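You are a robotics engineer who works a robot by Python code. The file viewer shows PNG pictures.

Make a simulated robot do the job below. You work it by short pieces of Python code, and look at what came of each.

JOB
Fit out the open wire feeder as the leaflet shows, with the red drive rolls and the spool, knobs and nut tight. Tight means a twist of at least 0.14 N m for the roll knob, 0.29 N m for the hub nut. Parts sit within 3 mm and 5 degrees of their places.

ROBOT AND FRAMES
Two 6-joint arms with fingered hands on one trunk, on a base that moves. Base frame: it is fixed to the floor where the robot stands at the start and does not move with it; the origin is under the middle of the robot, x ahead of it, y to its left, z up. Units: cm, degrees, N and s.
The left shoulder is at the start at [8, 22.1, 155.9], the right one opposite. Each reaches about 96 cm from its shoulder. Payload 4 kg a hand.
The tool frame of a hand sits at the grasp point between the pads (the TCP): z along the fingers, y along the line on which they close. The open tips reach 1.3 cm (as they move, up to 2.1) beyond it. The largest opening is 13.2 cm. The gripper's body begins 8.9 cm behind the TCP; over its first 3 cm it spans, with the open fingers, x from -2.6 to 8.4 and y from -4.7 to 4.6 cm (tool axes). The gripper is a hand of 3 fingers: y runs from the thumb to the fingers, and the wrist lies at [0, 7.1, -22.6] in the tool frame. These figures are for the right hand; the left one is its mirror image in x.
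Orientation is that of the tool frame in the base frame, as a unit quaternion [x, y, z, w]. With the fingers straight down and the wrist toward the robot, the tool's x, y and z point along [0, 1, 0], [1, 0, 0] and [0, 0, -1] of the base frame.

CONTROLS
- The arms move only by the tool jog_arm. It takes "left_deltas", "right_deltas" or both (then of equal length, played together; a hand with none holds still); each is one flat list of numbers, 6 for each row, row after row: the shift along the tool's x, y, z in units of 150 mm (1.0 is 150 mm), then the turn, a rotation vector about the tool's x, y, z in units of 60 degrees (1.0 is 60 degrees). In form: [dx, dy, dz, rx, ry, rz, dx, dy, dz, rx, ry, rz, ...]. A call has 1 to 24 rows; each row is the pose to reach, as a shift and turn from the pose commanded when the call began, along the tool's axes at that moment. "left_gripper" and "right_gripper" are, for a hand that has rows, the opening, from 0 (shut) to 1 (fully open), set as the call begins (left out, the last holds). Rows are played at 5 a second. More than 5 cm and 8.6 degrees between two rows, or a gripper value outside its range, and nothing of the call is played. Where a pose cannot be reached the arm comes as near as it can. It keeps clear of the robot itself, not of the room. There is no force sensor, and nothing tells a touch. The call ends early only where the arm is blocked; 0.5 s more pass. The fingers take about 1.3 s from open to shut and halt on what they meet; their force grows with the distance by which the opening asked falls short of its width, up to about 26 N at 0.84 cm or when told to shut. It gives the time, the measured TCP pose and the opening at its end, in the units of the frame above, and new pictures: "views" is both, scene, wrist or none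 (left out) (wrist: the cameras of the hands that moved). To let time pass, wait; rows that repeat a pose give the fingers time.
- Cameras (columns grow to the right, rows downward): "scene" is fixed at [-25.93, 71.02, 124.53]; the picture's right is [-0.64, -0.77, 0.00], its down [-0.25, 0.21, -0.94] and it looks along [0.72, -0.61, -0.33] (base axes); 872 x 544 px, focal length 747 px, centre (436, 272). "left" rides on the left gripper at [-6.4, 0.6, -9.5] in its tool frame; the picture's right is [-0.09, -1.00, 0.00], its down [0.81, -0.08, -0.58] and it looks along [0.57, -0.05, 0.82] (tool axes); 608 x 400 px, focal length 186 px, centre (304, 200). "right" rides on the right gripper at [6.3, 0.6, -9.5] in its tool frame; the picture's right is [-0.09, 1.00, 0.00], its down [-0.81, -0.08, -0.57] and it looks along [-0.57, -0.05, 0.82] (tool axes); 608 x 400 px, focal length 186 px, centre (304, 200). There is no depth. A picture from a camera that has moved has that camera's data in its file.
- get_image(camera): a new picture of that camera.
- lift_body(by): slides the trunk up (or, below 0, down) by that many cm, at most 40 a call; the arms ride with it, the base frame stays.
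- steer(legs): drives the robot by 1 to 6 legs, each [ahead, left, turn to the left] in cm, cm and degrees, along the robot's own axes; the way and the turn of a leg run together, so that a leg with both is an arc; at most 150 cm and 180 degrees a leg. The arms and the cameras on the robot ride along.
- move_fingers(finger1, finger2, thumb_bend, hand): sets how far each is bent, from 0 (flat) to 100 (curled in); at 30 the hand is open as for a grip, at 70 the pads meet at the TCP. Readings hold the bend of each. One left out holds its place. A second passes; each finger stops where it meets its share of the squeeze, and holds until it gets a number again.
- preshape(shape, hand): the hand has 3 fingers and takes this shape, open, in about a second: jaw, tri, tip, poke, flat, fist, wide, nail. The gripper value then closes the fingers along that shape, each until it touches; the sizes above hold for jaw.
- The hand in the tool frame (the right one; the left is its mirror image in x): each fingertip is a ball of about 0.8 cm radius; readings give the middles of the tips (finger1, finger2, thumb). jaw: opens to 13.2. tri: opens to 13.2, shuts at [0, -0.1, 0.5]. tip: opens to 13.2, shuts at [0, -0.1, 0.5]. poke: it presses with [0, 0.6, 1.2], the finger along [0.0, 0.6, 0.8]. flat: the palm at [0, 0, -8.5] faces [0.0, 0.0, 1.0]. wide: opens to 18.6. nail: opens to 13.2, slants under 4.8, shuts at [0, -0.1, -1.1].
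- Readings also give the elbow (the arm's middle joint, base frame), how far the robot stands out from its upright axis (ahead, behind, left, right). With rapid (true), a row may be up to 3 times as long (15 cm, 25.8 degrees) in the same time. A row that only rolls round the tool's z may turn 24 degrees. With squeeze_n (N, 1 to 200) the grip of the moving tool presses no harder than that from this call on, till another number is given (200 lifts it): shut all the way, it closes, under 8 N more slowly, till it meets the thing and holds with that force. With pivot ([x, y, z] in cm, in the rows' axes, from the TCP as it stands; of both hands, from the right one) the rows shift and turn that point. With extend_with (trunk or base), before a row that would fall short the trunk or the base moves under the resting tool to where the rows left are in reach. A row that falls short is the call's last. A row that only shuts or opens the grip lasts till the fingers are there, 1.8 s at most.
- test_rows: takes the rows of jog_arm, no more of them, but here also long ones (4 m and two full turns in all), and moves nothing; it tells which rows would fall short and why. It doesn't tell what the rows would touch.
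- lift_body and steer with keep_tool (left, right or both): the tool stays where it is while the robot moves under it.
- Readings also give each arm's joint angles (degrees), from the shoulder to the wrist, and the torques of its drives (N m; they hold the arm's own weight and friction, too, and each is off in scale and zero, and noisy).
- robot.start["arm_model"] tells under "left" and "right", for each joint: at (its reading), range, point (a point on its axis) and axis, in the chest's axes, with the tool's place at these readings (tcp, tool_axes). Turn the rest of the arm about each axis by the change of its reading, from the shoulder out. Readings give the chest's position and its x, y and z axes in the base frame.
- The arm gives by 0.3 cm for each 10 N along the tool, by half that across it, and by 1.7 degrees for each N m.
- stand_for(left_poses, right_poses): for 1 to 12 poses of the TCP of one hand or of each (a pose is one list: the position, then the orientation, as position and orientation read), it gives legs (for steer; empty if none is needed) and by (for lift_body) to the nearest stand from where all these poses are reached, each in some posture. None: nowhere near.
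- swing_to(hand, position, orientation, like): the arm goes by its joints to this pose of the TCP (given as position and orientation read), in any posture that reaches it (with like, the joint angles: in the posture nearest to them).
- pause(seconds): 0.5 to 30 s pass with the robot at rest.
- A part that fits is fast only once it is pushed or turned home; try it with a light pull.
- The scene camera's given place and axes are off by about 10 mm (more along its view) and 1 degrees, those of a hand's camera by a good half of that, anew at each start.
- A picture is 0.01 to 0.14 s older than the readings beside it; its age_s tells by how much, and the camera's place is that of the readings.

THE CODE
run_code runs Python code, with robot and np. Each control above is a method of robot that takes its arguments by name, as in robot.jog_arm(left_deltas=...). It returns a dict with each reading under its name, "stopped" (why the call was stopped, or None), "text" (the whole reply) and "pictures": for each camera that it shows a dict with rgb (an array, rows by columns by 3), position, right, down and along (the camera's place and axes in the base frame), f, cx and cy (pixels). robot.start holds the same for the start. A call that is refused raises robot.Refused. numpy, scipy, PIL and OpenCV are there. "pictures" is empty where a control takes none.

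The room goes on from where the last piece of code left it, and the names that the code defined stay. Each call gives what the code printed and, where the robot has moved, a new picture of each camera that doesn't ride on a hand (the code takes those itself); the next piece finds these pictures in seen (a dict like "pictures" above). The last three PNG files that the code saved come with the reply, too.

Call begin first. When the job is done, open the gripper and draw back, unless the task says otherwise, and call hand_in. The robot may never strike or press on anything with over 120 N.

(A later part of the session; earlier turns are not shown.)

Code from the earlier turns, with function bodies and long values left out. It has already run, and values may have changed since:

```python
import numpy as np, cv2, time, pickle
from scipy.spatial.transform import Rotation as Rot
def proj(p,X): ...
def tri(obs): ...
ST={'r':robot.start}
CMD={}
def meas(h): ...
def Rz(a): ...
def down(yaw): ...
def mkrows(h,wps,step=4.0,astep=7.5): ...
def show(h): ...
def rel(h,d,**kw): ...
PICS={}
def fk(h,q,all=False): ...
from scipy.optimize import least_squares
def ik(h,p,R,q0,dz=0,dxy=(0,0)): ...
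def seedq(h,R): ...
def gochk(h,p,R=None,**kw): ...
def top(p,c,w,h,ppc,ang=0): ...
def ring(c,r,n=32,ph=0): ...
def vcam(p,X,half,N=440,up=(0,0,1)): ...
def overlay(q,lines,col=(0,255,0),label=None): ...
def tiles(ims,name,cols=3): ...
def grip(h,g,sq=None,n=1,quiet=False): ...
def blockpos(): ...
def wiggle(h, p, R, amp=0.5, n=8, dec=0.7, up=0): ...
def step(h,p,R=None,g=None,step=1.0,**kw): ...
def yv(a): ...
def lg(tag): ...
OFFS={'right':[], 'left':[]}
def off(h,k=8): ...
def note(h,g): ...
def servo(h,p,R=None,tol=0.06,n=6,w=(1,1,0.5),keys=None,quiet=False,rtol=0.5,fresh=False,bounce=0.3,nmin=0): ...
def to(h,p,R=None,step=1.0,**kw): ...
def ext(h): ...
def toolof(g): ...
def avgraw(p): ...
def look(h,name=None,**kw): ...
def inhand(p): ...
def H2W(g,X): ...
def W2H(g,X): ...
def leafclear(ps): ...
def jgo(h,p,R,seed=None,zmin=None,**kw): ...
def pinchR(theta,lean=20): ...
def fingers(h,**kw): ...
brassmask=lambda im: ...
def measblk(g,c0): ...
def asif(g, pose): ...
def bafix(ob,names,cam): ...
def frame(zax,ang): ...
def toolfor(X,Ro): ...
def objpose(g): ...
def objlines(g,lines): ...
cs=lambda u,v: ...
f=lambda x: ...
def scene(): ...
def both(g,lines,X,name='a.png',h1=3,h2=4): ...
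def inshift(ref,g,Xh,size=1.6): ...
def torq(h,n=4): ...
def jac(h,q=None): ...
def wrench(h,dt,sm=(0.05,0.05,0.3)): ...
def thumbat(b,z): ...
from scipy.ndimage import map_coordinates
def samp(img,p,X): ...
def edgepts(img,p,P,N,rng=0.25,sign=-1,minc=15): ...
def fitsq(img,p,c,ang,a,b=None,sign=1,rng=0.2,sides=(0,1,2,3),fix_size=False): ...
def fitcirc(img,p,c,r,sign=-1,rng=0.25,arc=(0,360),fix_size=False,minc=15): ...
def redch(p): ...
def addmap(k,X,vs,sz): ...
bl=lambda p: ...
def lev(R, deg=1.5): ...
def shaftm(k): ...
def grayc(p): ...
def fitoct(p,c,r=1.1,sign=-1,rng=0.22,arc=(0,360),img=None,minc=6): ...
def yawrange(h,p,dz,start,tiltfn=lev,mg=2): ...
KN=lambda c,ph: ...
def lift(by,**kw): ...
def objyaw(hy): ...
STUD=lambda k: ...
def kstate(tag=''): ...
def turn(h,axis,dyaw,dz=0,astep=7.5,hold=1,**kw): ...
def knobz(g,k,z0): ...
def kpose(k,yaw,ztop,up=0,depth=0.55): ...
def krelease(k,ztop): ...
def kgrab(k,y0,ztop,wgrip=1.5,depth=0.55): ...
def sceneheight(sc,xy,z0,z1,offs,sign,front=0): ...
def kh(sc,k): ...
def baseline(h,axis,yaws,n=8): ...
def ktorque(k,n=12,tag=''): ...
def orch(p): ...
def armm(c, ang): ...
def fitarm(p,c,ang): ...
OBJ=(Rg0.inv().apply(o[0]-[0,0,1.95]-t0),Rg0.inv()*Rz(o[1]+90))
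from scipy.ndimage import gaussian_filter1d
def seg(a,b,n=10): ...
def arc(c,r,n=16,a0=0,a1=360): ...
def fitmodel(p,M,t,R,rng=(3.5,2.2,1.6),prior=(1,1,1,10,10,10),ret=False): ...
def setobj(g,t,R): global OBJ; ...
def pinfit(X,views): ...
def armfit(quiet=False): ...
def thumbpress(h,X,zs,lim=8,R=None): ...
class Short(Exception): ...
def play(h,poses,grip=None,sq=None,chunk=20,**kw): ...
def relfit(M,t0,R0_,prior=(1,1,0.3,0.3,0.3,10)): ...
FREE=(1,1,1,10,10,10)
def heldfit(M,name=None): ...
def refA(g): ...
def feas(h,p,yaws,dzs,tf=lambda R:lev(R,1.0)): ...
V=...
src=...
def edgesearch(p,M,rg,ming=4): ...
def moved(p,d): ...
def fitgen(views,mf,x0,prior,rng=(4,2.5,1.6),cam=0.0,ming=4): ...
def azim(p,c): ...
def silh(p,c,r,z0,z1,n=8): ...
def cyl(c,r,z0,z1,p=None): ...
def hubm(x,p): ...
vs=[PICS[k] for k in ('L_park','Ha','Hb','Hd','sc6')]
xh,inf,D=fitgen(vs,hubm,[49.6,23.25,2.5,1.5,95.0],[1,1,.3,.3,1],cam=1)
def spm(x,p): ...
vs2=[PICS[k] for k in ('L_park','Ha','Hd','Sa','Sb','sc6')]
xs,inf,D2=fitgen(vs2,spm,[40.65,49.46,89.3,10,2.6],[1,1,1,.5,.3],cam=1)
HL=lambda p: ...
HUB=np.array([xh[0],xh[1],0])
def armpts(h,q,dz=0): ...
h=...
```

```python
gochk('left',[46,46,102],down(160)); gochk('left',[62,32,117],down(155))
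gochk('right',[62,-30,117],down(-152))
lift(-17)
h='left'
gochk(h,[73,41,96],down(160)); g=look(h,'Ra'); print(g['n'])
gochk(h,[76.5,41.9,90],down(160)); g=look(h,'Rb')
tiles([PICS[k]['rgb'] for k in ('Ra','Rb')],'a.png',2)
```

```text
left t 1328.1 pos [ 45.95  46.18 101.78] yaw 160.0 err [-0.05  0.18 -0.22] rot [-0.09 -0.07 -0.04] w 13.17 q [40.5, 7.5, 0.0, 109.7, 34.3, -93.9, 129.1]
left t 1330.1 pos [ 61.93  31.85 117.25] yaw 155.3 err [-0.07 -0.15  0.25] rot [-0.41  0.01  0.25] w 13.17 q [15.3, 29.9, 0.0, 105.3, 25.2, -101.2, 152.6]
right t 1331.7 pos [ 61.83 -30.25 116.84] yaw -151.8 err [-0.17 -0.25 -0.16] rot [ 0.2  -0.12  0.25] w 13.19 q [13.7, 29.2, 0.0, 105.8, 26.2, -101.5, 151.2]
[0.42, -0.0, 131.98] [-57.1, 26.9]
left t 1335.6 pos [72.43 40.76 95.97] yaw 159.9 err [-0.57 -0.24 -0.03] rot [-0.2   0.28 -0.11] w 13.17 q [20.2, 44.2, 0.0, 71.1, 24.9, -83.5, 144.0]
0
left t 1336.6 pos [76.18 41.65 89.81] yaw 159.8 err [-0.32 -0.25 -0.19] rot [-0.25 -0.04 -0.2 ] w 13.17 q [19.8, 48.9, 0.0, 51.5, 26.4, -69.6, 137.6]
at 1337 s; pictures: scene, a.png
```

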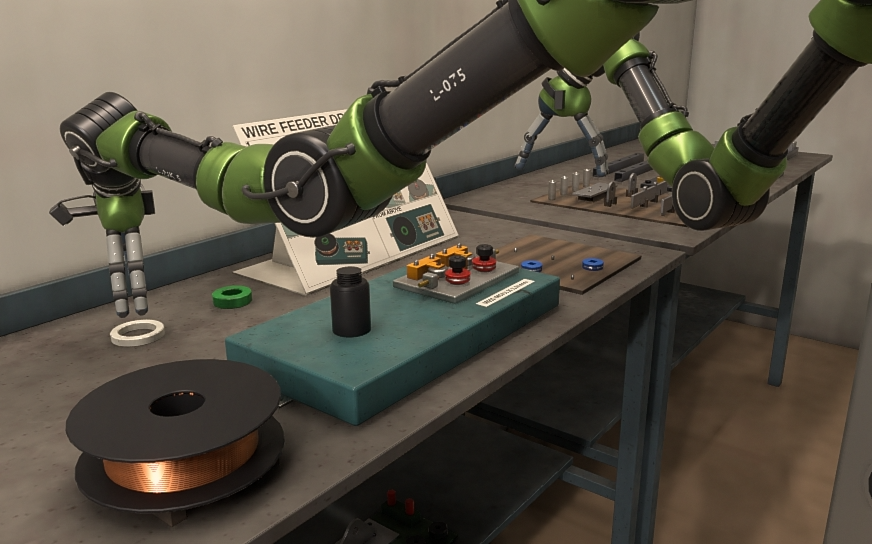

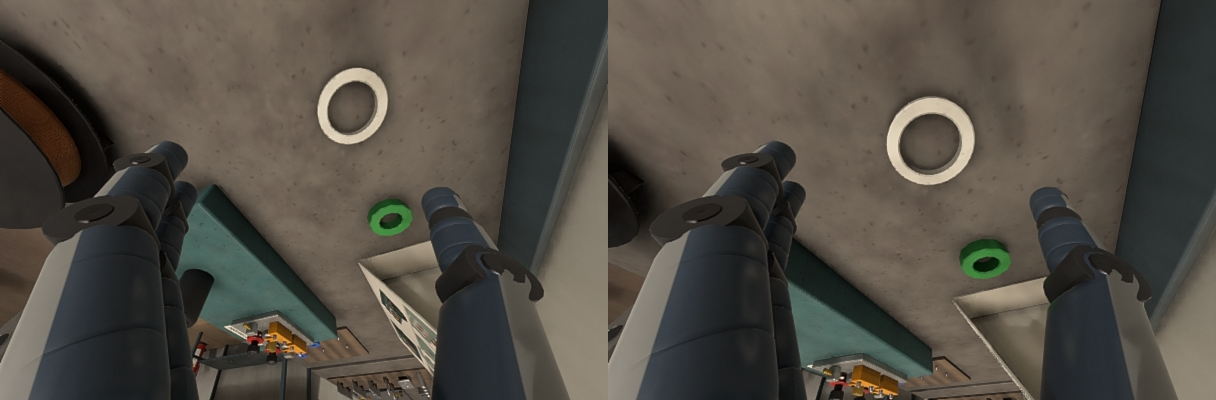

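```python
sc=scene()
def ringm(x,p):
    c=np.array([x[0],x[1],x[2]]); a,D=azim(p,c); M=[arc(c,x[3],40),arc(c,x[4],30)]
    el_=np.degrees(np.arctan2(p['position'][2]-x[2],D))
    if el_<62: M+=[arc(c-[0,0,x[5]],x[3],12,a-50,a+50)]
    return np.vstack(M)
vs=[PICS['Ra'],PICS['Rb'],PICS['Sb'],sc]
c0,e=tri([(PICS['Rb'],930.5-608,141),(sc,137,329),(PICS['Ra'],352,107)]); print(c0,e)
xr,inf,D=fitgen(vs,ringm,[*c0,3.6,2.6,1.0],[1,1,1,.3,.3,.3],cam=1); print('ring',xr,inf)
c1,e=tri([(PICS['Rb'],986-608,262),(sc,232,291),(PICS['Ra'],391,219)]); print(c1,e)
vn=[PICS['Ra'],PICS['Rb'],sc]
xn,inf,D=fitgen(vn,ringm,[*c1,3.0,1.6,1.7],[1,1,1,.3,.3,.3],cam=1); print('nut',xn,inf)
RL=lambda x,p:cyl(x,x[3],x[2]-x[5],x[2],p)+[ring(x[:3],x[4])]
tiles([overlay(vcam(p,xr[:3],5,400),RL(xr,p)) for p in (vs[0],vs[1],vs[3])]+[overlay(vcam(p,xn[:3],5,400),RL(xn,p)) for p in vn]+[top(PICS['Rb'],xr[:3],10,10,40),top(PICS['Rb'],xn[:3],10,10,40),top(PICS['Ra'],xn[:3],10,10,40)],'a.png',3)
```

```text
[77.37 41.79 82.57] [0.162, 0.188, 0.054]
ring [77.28 41.66 83.03  3.6   2.56  0.95] [(70, 0.1), (70, 0.16), (82, 0.16), (82, 0.17)]
[81.36 25.18 83.23] [0.016, 0.094, 0.11]
nut [81.26 25.07 83.42  3.06  1.6   1.56] [(82, 0.21), (82, 0.2), (82, 0.22)]
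at 1337 s; pictures: a.png
```

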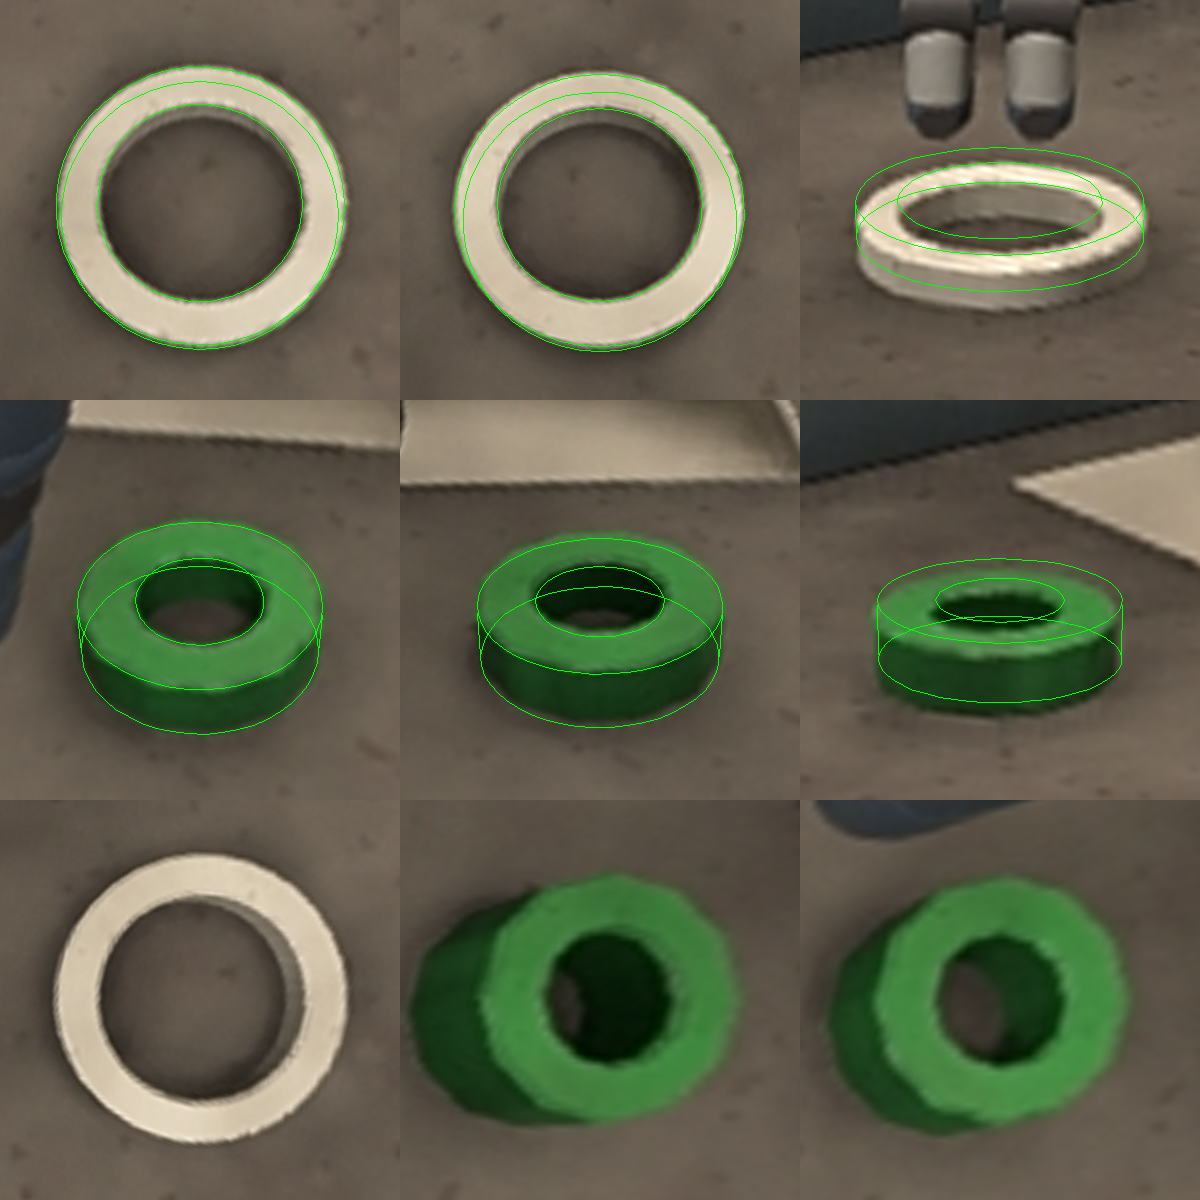

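```python
h='left'
RINGE=np.vstack([arc([0,0,1.0],3.6,48),arc([0,0,1.0],2.58,36)]); RINGM=[ring([0,0,1.0],3.6,48),ring([0,0,0],3.6,48),ring([0,0,1.0],2.58,48)]
def relfit(h,M,t0,R0_,prior=(1,1,0.5,0.3,0.3,0.01),rng=(3.5,2.2,1.6)):
    g=look(h); t,R,inf=fitmodel(g,M,t0,R0_,prior=prior,rng=rng); T,Rt=g['tool']
    return g,t,R,Rt.inv().apply(t-T),inf
tR=np.array([xr[0],xr[1],82.0]); RR=Rot.identity()
grip(h,8.6/13.2,sq=200)
Rw=lev(down(160),1.0)
for dz,st in ((3.5,1.2),(1.5,0.8),(0.6,0.5),(0.6,0.5)):
    g,tR,RR,ph,inf=relfit(h,RINGE,tR,RR,rng=(5,2.5,1.6))
    want=tR-Rw.apply([0,0.06,1.35+dz]); e=want-g['tool'][0]
    print('ring',tR,'in hand',ph,'e',e,inf)
    Rn=Rot.from_rotvec(0.6*(Rw*g['tool'][1].inv()).as_rotvec())*CMD[h][1]; P=CMD[h][0]+e
    play(h,mkrows(h,[(P+[0,0,0.25],Rn),(P,Rn)],st,4))
g,tR,RR,ph,inf=relfit(h,RINGE,tR,RR); print('ring',tR,'in hand',ph,inf); show(h)
both(g,[tR+RR.apply(L) for L in RINGM],tR+[0,0,1],h1=7,h2=7)
```

```text
left g 0.652 w 8.43 bend [44.0, 44.0, 44.0] tips [[-1.27, 4.98, 0.52], [1.2, 5.0, 0.52], [0.02, -5.25, 0.41]]
ring [77.32 41.62 82.05] in hand [-0.36 -0.97  7.65] e [ 1.18 -0.07 -2.8 ] (84, 0.17)
ring [77.34 41.61 81.98] in hand [0.14 0.31 5.  ] e [-0.28 -0.05 -2.15] (84, 0.13)
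ring [77.37 41.53 82.05] in hand [ 0.08 -0.06  2.79] e [ 0.07 -0.11 -0.84] (84, 0.15)
ring [77.38 41.62 81.99] in hand [0.09 0.13 2.14] e [-0.1  -0.05 -0.19] (84, 0.16)
ring [77.35 41.59 82.  ] in hand [-0.1   0.06  1.85] (84, 0.14)
left t 1343.4 pos [77.38 41.53 83.86] yaw 159.9 err [ 0.   -0.09 -0.17] rot [-0.22  0.05 -0.1 ] w 8.47 q [19.1, 53.6, 0.0, 32.9, 28.5, -57.6, 131.5]
at 1343 s; pictures: scene, a.png
```

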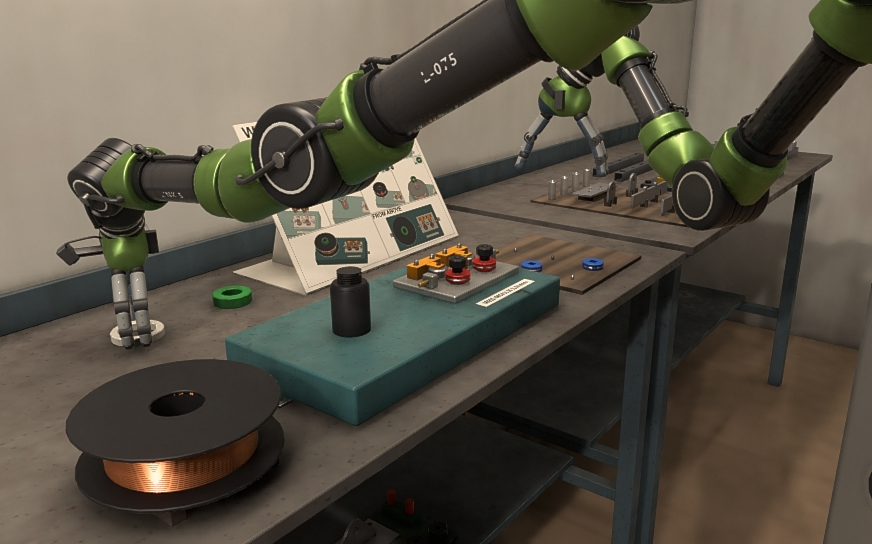

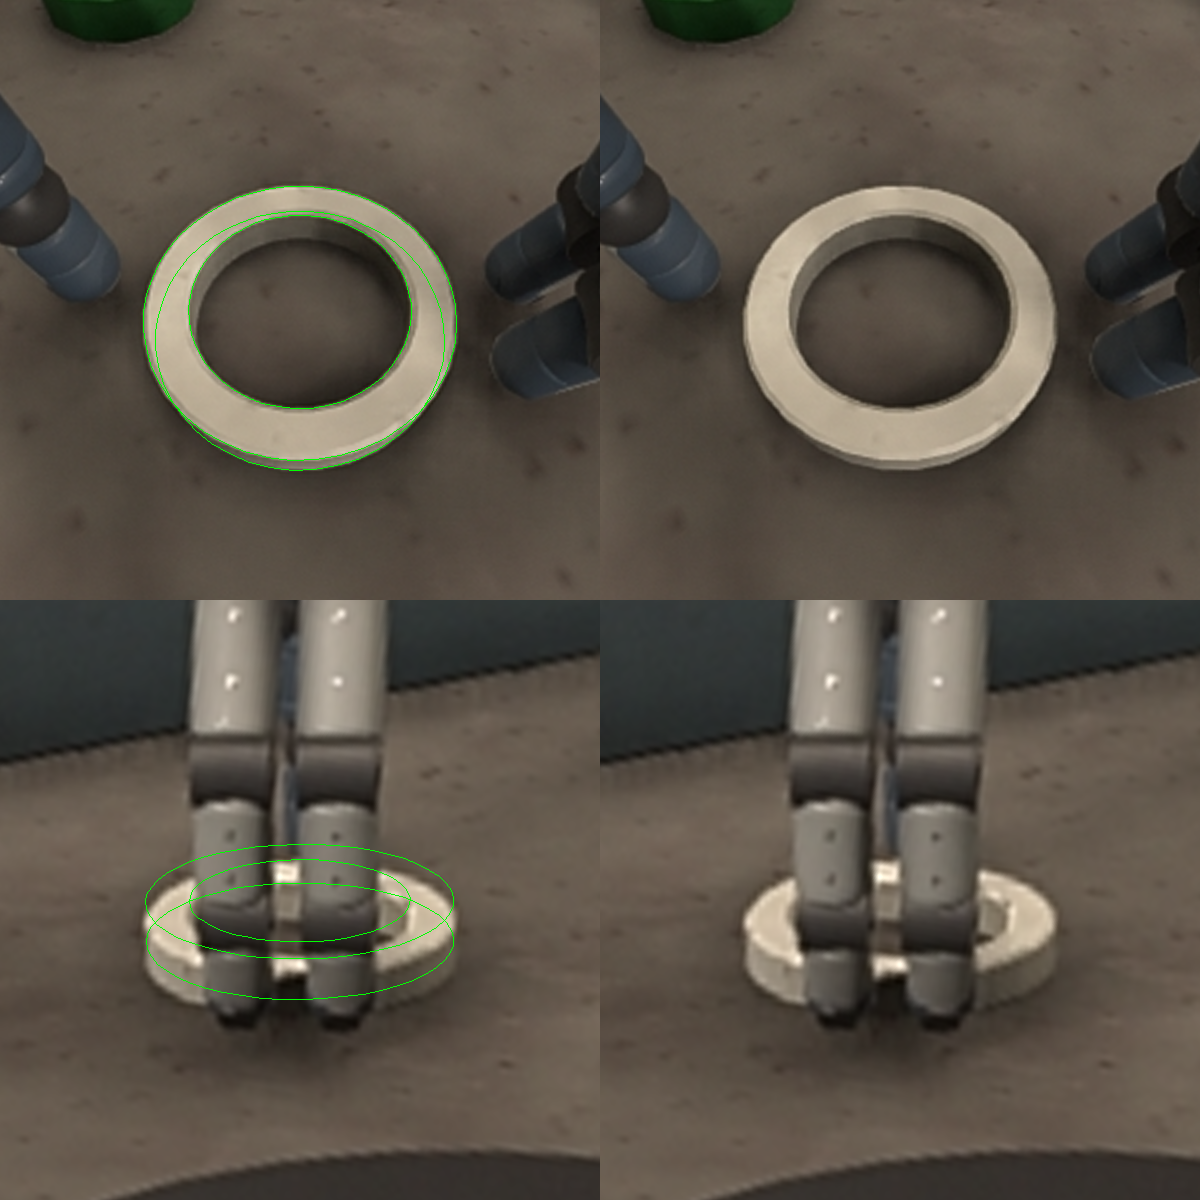

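```python
grip(h,7.9/13.2,quiet=True)
base=torq(h,4)
for i in range(7):
    rel(h,[0,0,-0.25 if i==0 else -0.12],step=0.3,quiet=True); w=wrench(h,torq(h,3)-base)
    g,tR,RR,ph,inf=relfit(h,RINGE,tR,RR); print(i,'in hand',ph,'F',w,ST['r']['left_fingertips'])
    if w[2]<-2.0: break
grip(h,7.2/13.2); grip(h,6.45/13.2)
g,tR,RR,ph,inf=relfit(h,RINGE,tR,RR,FREE); setobj(g,tR,RR); print(ph,RR.as_euler('xyz',degrees=True),inf,wrench(h,torq(h,3)-base))
def heldfit(h,M,name=None,prior=(1,1,1,10,10,10)):
    g=look(h,name); t,R,inf=fitmodel(g,M,*objpose(g),prior=prior); setobj(g,t,R)
    print('held',t,'eul xyz',R.as_euler('xyz',degrees=True),'in hand',OBJ[0],inf,'w',ST['r'][h+'_gripper_width'],'n',g['n']); return g,t,R
RP=(1,1,1,10,10,0.01)
rel(h,[0,0,0.6],step=0.3,quiet=True); g,t,R=heldfit(h,RINGE,prior=RP)
rel(h,[0,0,1.0],step=0.5,quiet=True); g,t,R=heldfit(h,RINGE,prior=RP)
both(g,objlines(g,RINGM),t+[0,0,1],h1=7,h2=7)
```

```text
0 in hand [-0.14  0.08  1.62] F [-0.07 -0.02  0.1   0.   -0.   -0.  ] [[-1.22, 4.84, 0.5], [1.18, 4.79, 0.46], [-0.03, -4.95, 0.51]]
1 in hand [-0.06  0.12  1.57] F [-0.04  0.01  0.09  0.01  0.    0.02] [[-1.22, 4.84, 0.5], [1.18, 4.79, 0.46], [-0.03, -4.95, 0.51]]
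2 in hand [-0.07  0.14  1.43] F [ 0.12  0.06 -0.71 -0.   -0.   -0.01] [[-1.22, 4.84, 0.5], [1.18, 4.79, 0.46], [-0.03, -4.95, 0.51]]
3 in hand [-0.07  0.19  1.41] F [ 0.44 -0.07 -3.23  0.    0.    0.02] [[-1.22, 4.84, 0.5], [1.18, 4.79, 0.46], [0.08, -4.89, 0.49]]
left g 0.545 w 7.13 bend [48.0, 48.0, 48.0] tips [[-1.19, 4.42, 0.52], [1.27, 4.44, 0.49], [0.11, -4.4, 0.4]]
left g 0.489 w 6.53 bend [50.0, 50.0, 51.0] tips [[-1.22, 4.16, 0.46], [1.21, 4.16, 0.54], [-0.01, -4.12, 0.35]]
[0.04 0.15 1.46] [-0.76  0.17  0.03] (84, 0.18) [ 1.02 -0.1  -4.28  0.01  0.02  0.01]
held [77.21 41.4  82.34] eul xyz [-0.27  0.33 -0.01] in hand [0.03 0.11 1.46] (84, 0.2) w 6.56 n 0
held [77.28 41.51 83.53] eul xyz [-0.72  0.3   0.02] in hand [0.04 0.13 1.45] (84, 0.19) w 6.48 n 0
at 1360 s; pictures: scene, a.png
```

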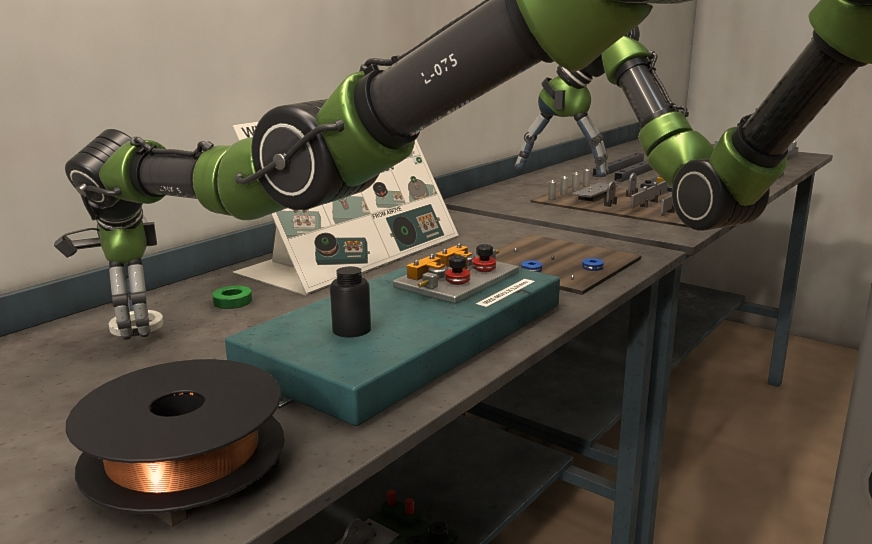

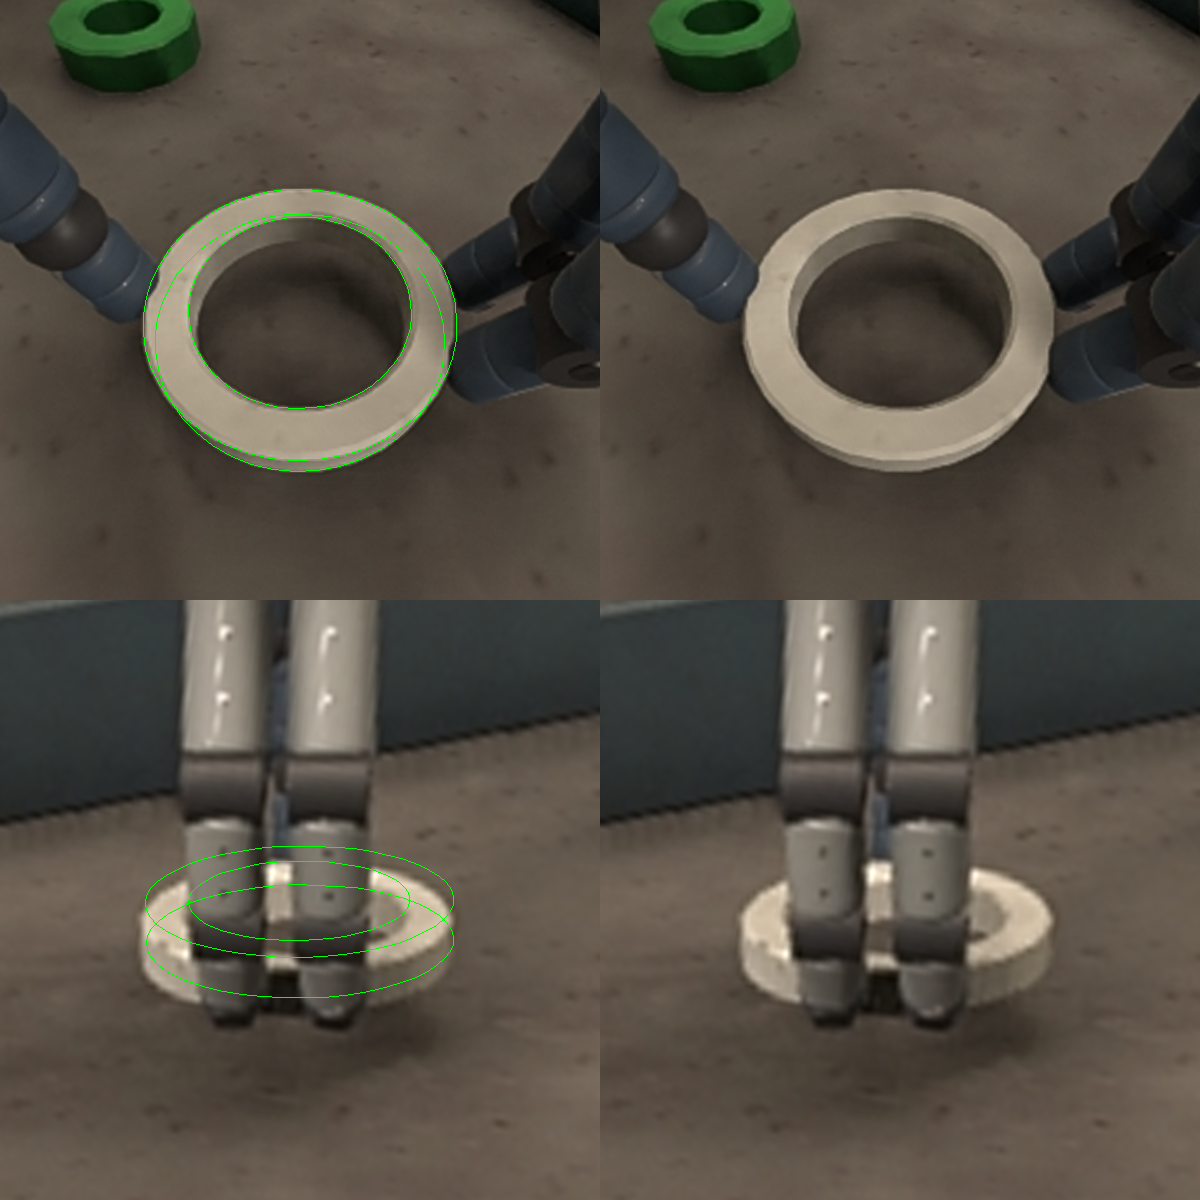

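```python
gochk(h,[74,40,90],lev(down(158),1.0),step=2,quiet=True)
g,t,R=heldfit(h,RINGE,prior=RP)
lift(17)
Rw=lev(down(140),1.0)
gochk(h,[56,28,102],Rw,step=3); 
gochk(h,HUB+[0,0,98.5],Rw,step=2)
g,t,R=heldfit(h,RINGE,'ringhub',prior=RP)
both(g,objlines(g,RINGM)+HL(g)[:2]+HL(g)[4:6],HUB+[0,0,94],h1=7,h2=8)
```

```text
held [73.81 39.85 88.76] eul xyz [-1.7   0.61 -2.01] in hand [0.06 0.12 1.47] (84, 0.16) w 6.54 n 0
[0.59, 0.01, 148.6] [-74.1, 9.9]
left t 1367.5 pos [ 55.84  27.92 101.94] yaw 140.1 err [-0.16 -0.08 -0.06] rot [-0.21  0.2   0.06] w 6.54 q [13.6, 11.6, 0.0, 105.1, 30.5, -90.9, 134.2]
left t 1369.1 pos [49.22 23.1  98.34] yaw 140.1 err [-0.3  -0.12 -0.16] rot [-0.21  0.2   0.06] w 6.54 q [8.4, -0.6, 0.0, 113.8, 28.2, -85.6, 136.5]
held [49.11 23.12 96.96] eul xyz [ -1.15   1.15 -19.74] in hand [0.05 0.12 1.45] (84, 0.15) w 6.54 n 1
at 1369 s; pictures: scene, a.png
```

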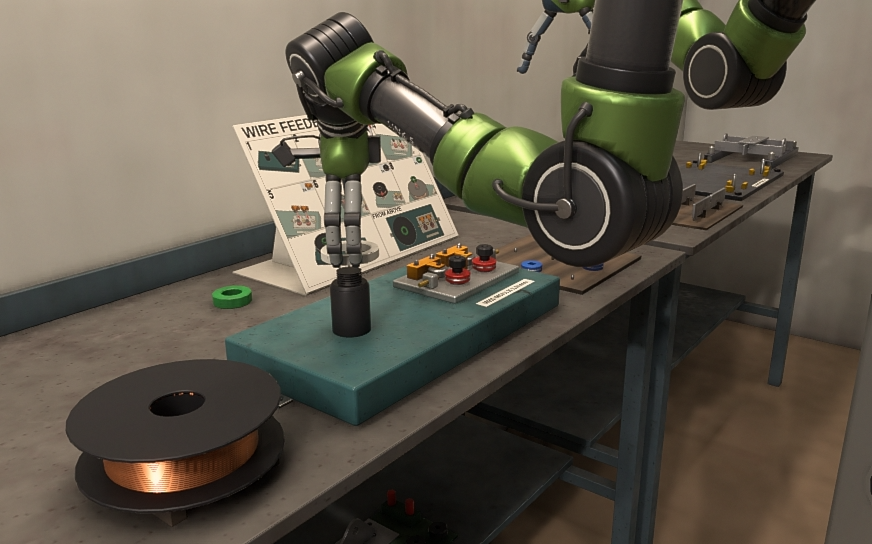

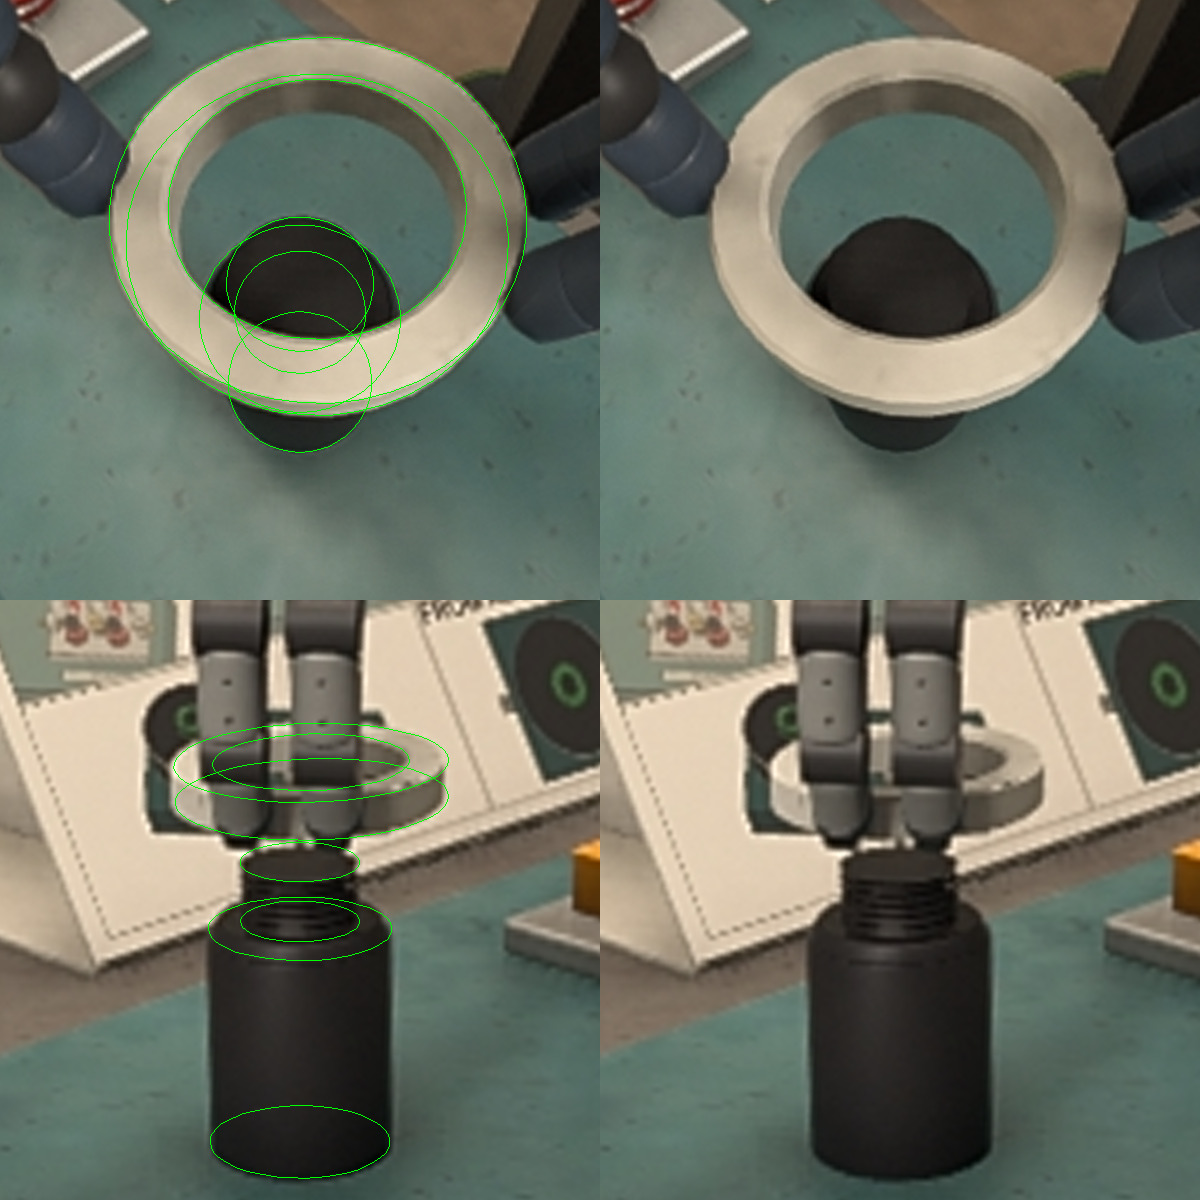

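```python
def lvl(R,k=0.7):
    n=R.apply([0,0,1]); return Rot.from_rotvec(k*np.cross(n,[0,0,1]))
OFFS[h]=[]; note(h,g)
for z in (95.5,94.2,93.9):
    Rn=lvl(R)*CMD[h][1]; P=HUB+[0,0,z]-Rn.apply(OBJ[0])-off(h,3)
    play(h,mkrows(h,[(P+[0,0,0.3],Rn),(P,Rn)],0.8,4))
    g,t,R=heldfit(h,RINGE,prior=RP); note(h,g); print('   d',t-HUB)
both(g,objlines(g,RINGM)+HL(g)[:2]+HL(g)[4:6],HUB+[0,0,93.5],h1=6,h2=6)
```

```text
held [49.58 23.23 95.68] eul xyz [ -0.29   0.32 -19.8 ] in hand [0.05 0.12 1.45] (84, 0.16) w 6.54 n 1
   d [ 0.05  0.01 95.68]
held [49.56 23.33 94.34] eul xyz [ -0.2   -0.36 -19.8 ] in hand [0.05 0.12 1.46] (84, 0.18) w 6.54 n 2
   d [ 0.03  0.11 94.34]
held [49.59 23.31 94.  ] eul xyz [ -0.02  -0.01 -19.81] in hand [0.06 0.12 1.47] (84, 0.21) w 6.54 n 2
   d [ 0.06  0.08 94.  ]
at 1372 s; pictures: scene, a.png
```

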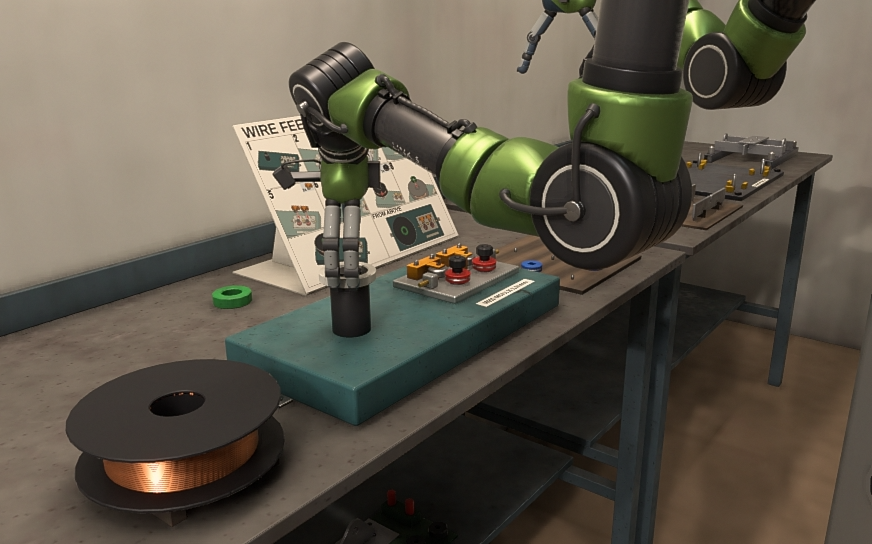

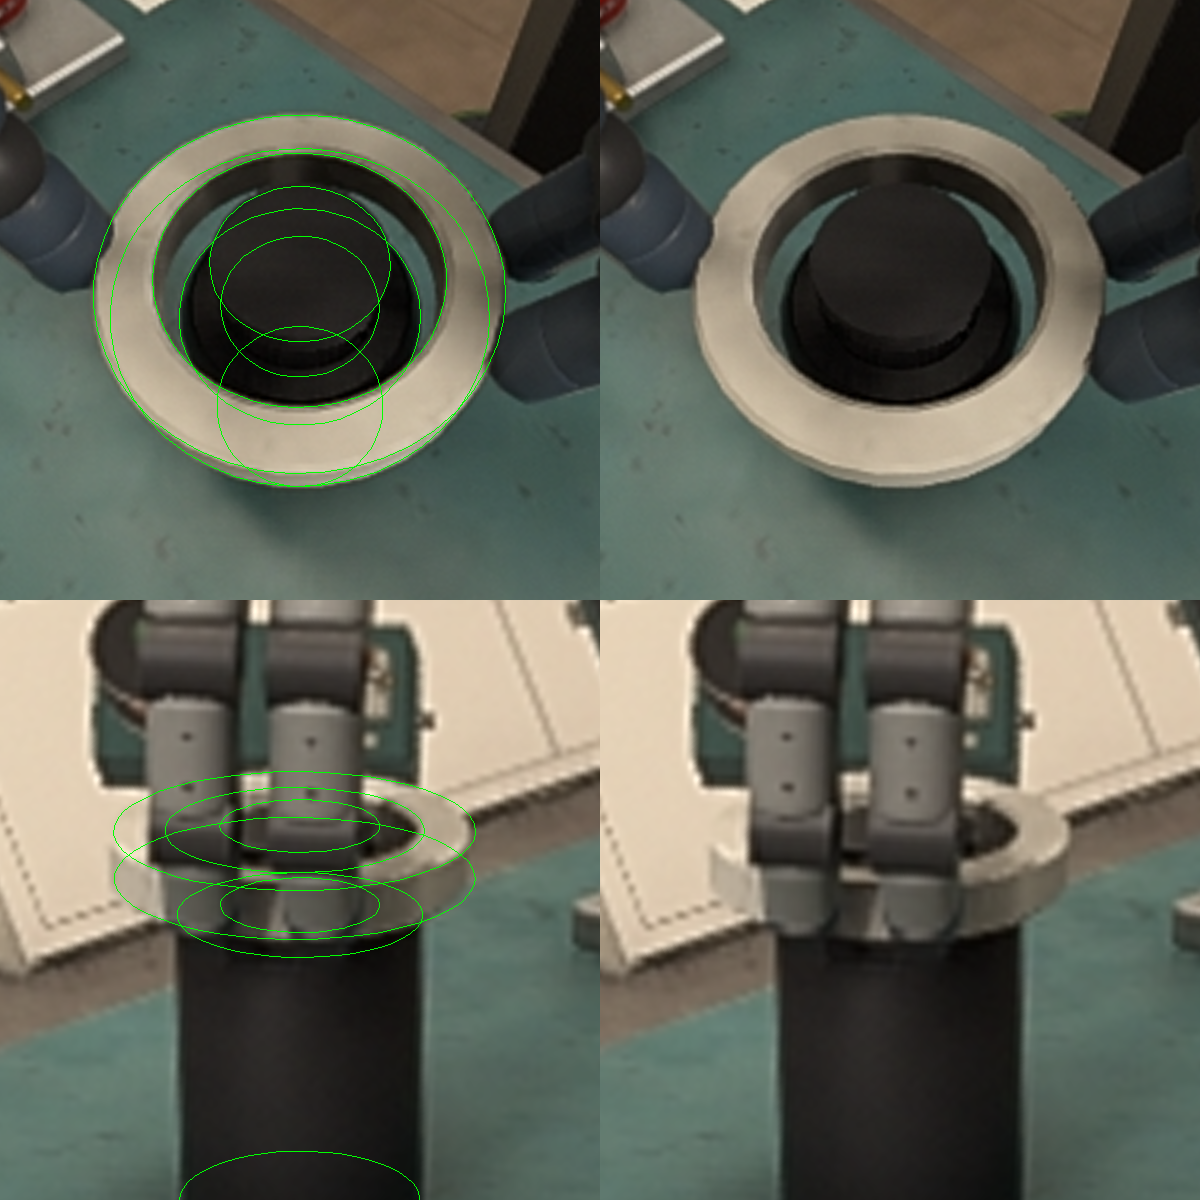

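```python
base=torq(h,4)
rel(h,[-0.07,-0.11,-0.3],step=0.3,quiet=True)
for dz in (0.3,0.3,0.3,0.4,0.6,0.8,0.8,0.8,0.8,0.6):
    w=wrench(h,torq(h,2)-base); c=-np.clip(w[:2]*0.012,-0.08,0.08)*(np.abs(w[:2])>0.8)
    print('F',w,'corr',c)
    if w[2]<-5: break
    rel(h,[c[0],c[1],-dz],step=0.3,quiet=True)
g,t,R=heldfit(h,RINGE[(RINGE[:,:2]@Rz(0).apply([1,0,0])[:2]<99)],prior=RP); print('   d',t-HUB,wrench(h,torq(h,2)-base))
both(g,objlines(g,RINGM)+HL(g)[:2]+HL(g)[4:6],HUB+[0,0,90],h1=7,h2=7)
```

```text
F [ 0.06  0.   -0.    0.01  0.   -0.02] corr [-0. -0.]
F [-0.1   0.04  0.07 -0.   -0.   -0.  ] corr [ 0. -0.]
F [-0.05 -0.14  0.04 -0.   -0.01 -0.02] corr [0. 0.]
F [-0.12 -0.11 -0.14 -0.01 -0.02  0.  ] corr [0. 0.]
F [-0.03 -0.    0.27 -0.   -0.01 -0.02] corr [0. 0.]
F [-0.31 -0.21  0.09  0.   -0.01 -0.01] corr [0. 0.]
F [-0.43  0.16 -0.03  0.   -0.02  0.01] corr [ 0. -0.]
F [-0.32  0.69  0.45  0.01 -0.02  0.03] corr [ 0. -0.]
F [-0.46 -0.04  0.79  0.01 -0.03 -0.01] corr [0. 0.]
F [-0.31  0.32  0.72  0.01 -0.01 -0.01] corr [ 0. -0.]
held [49.5  23.21 87.97] eul xyz [ -1.66  -0.86 -19.74] in hand [0.07 0.08 1.47] (53, 0.45) w 6.54 n 1
   d [-0.02 -0.01 87.97] [-0.47 -0.02  0.73 -0.   -0.03 -0.01]
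at 1395 s; pictures: scene, a.png
```

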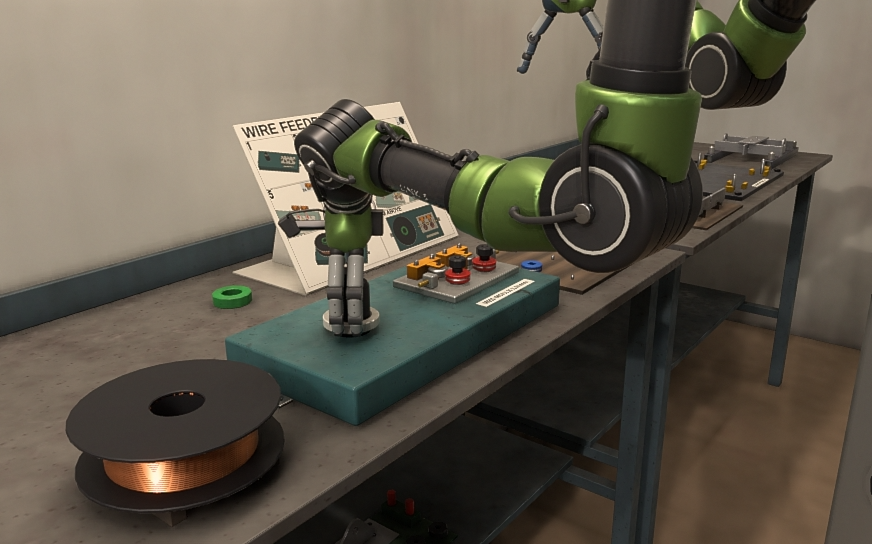

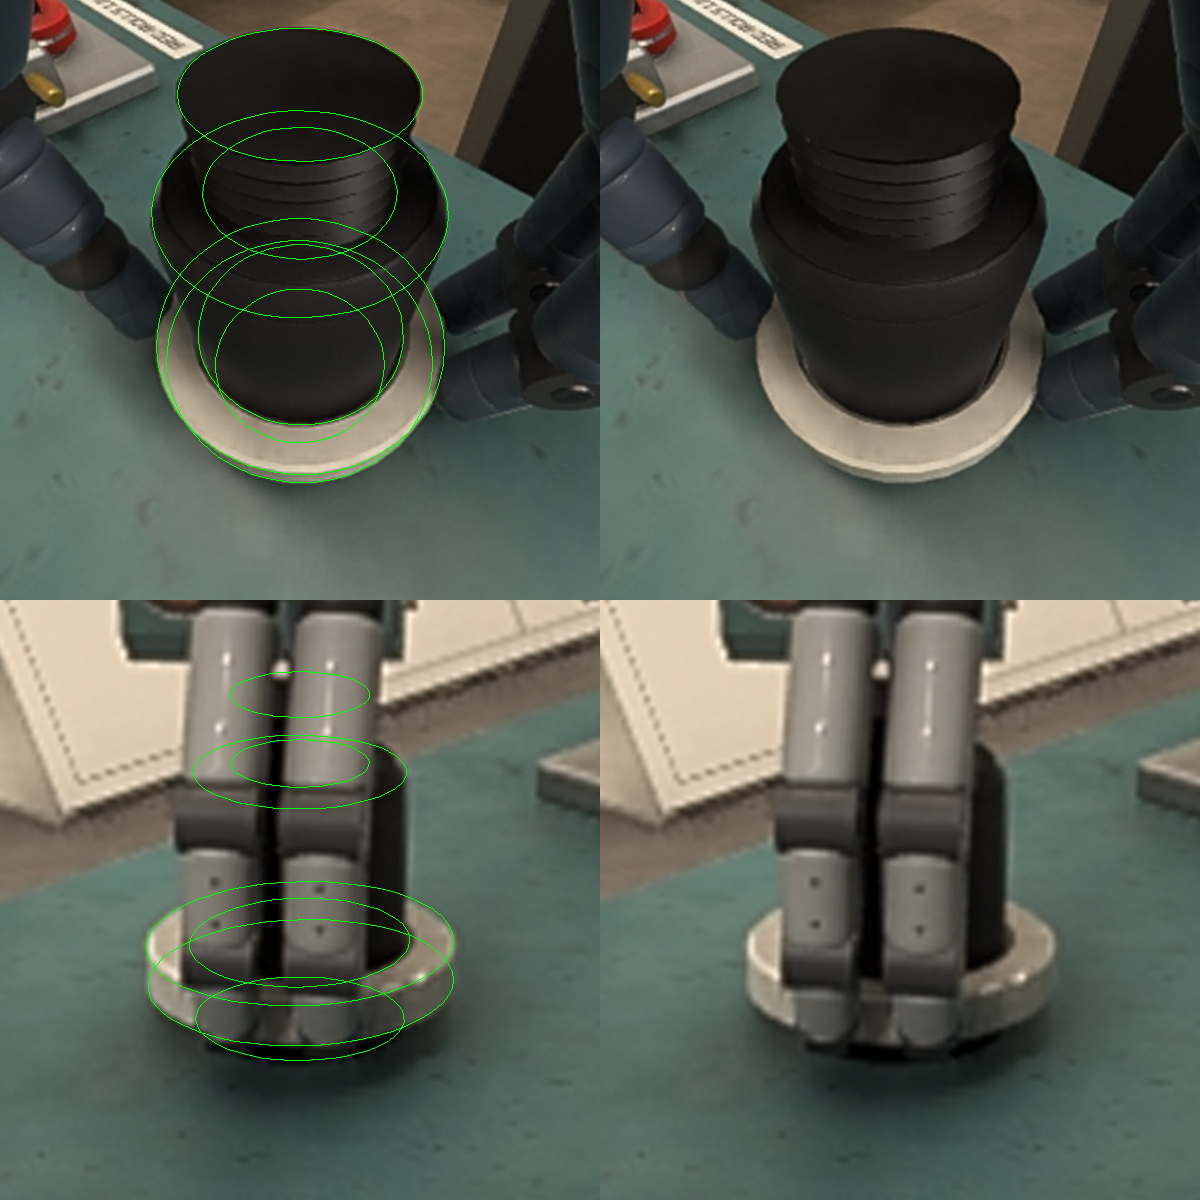

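```python
base=torq(h,3)
for dz in (0.5,0.25,0.15,0.12,0.12,0.12,0.12):
    rel(h,[0,0,-dz],step=0.3,quiet=True); w=wrench(h,torq(h,2)-base); print('F',w,meas(h)[0])
    if w[2]<-4: break
rel(h,[0,0,0.08],quiet=True)
grip(h,8.8/13.2)
rel(h,[0,0,3],step=0.8,quiet=True); rel(h,[0,0,9],step=2,quiet=True)
gochk(h,[52,34,102],down(140),quiet=True)
g=look(h,'ringdone')
both(g,[HUB+[0,0,87]+L for L in RINGM],HUB+[0,0,89],h1=7,h2=7)
```

```text
F [-0.04 -0.19  0.07  0.01 -0.01 -0.02] [49.61 23.18 88.77]
F [-0.14 -0.08  0.27  0.   -0.01  0.  ] [49.67 23.18 88.56]
F [-0.2   0.29  0.48  0.01 -0.    0.04] [49.59 23.14 88.63]
F [ 1.2   1.26 -5.06  0.02  0.06  0.08] [49.62 23.25 88.4 ]
left g 0.667 w 7.04 bend [49.0, 49.0, 49.0] tips [[-1.17, 4.39, 0.55], [1.23, 4.25, 0.51], [0.0, -4.38, 0.4]]
at 1410 s; pictures: scene, a.png
```

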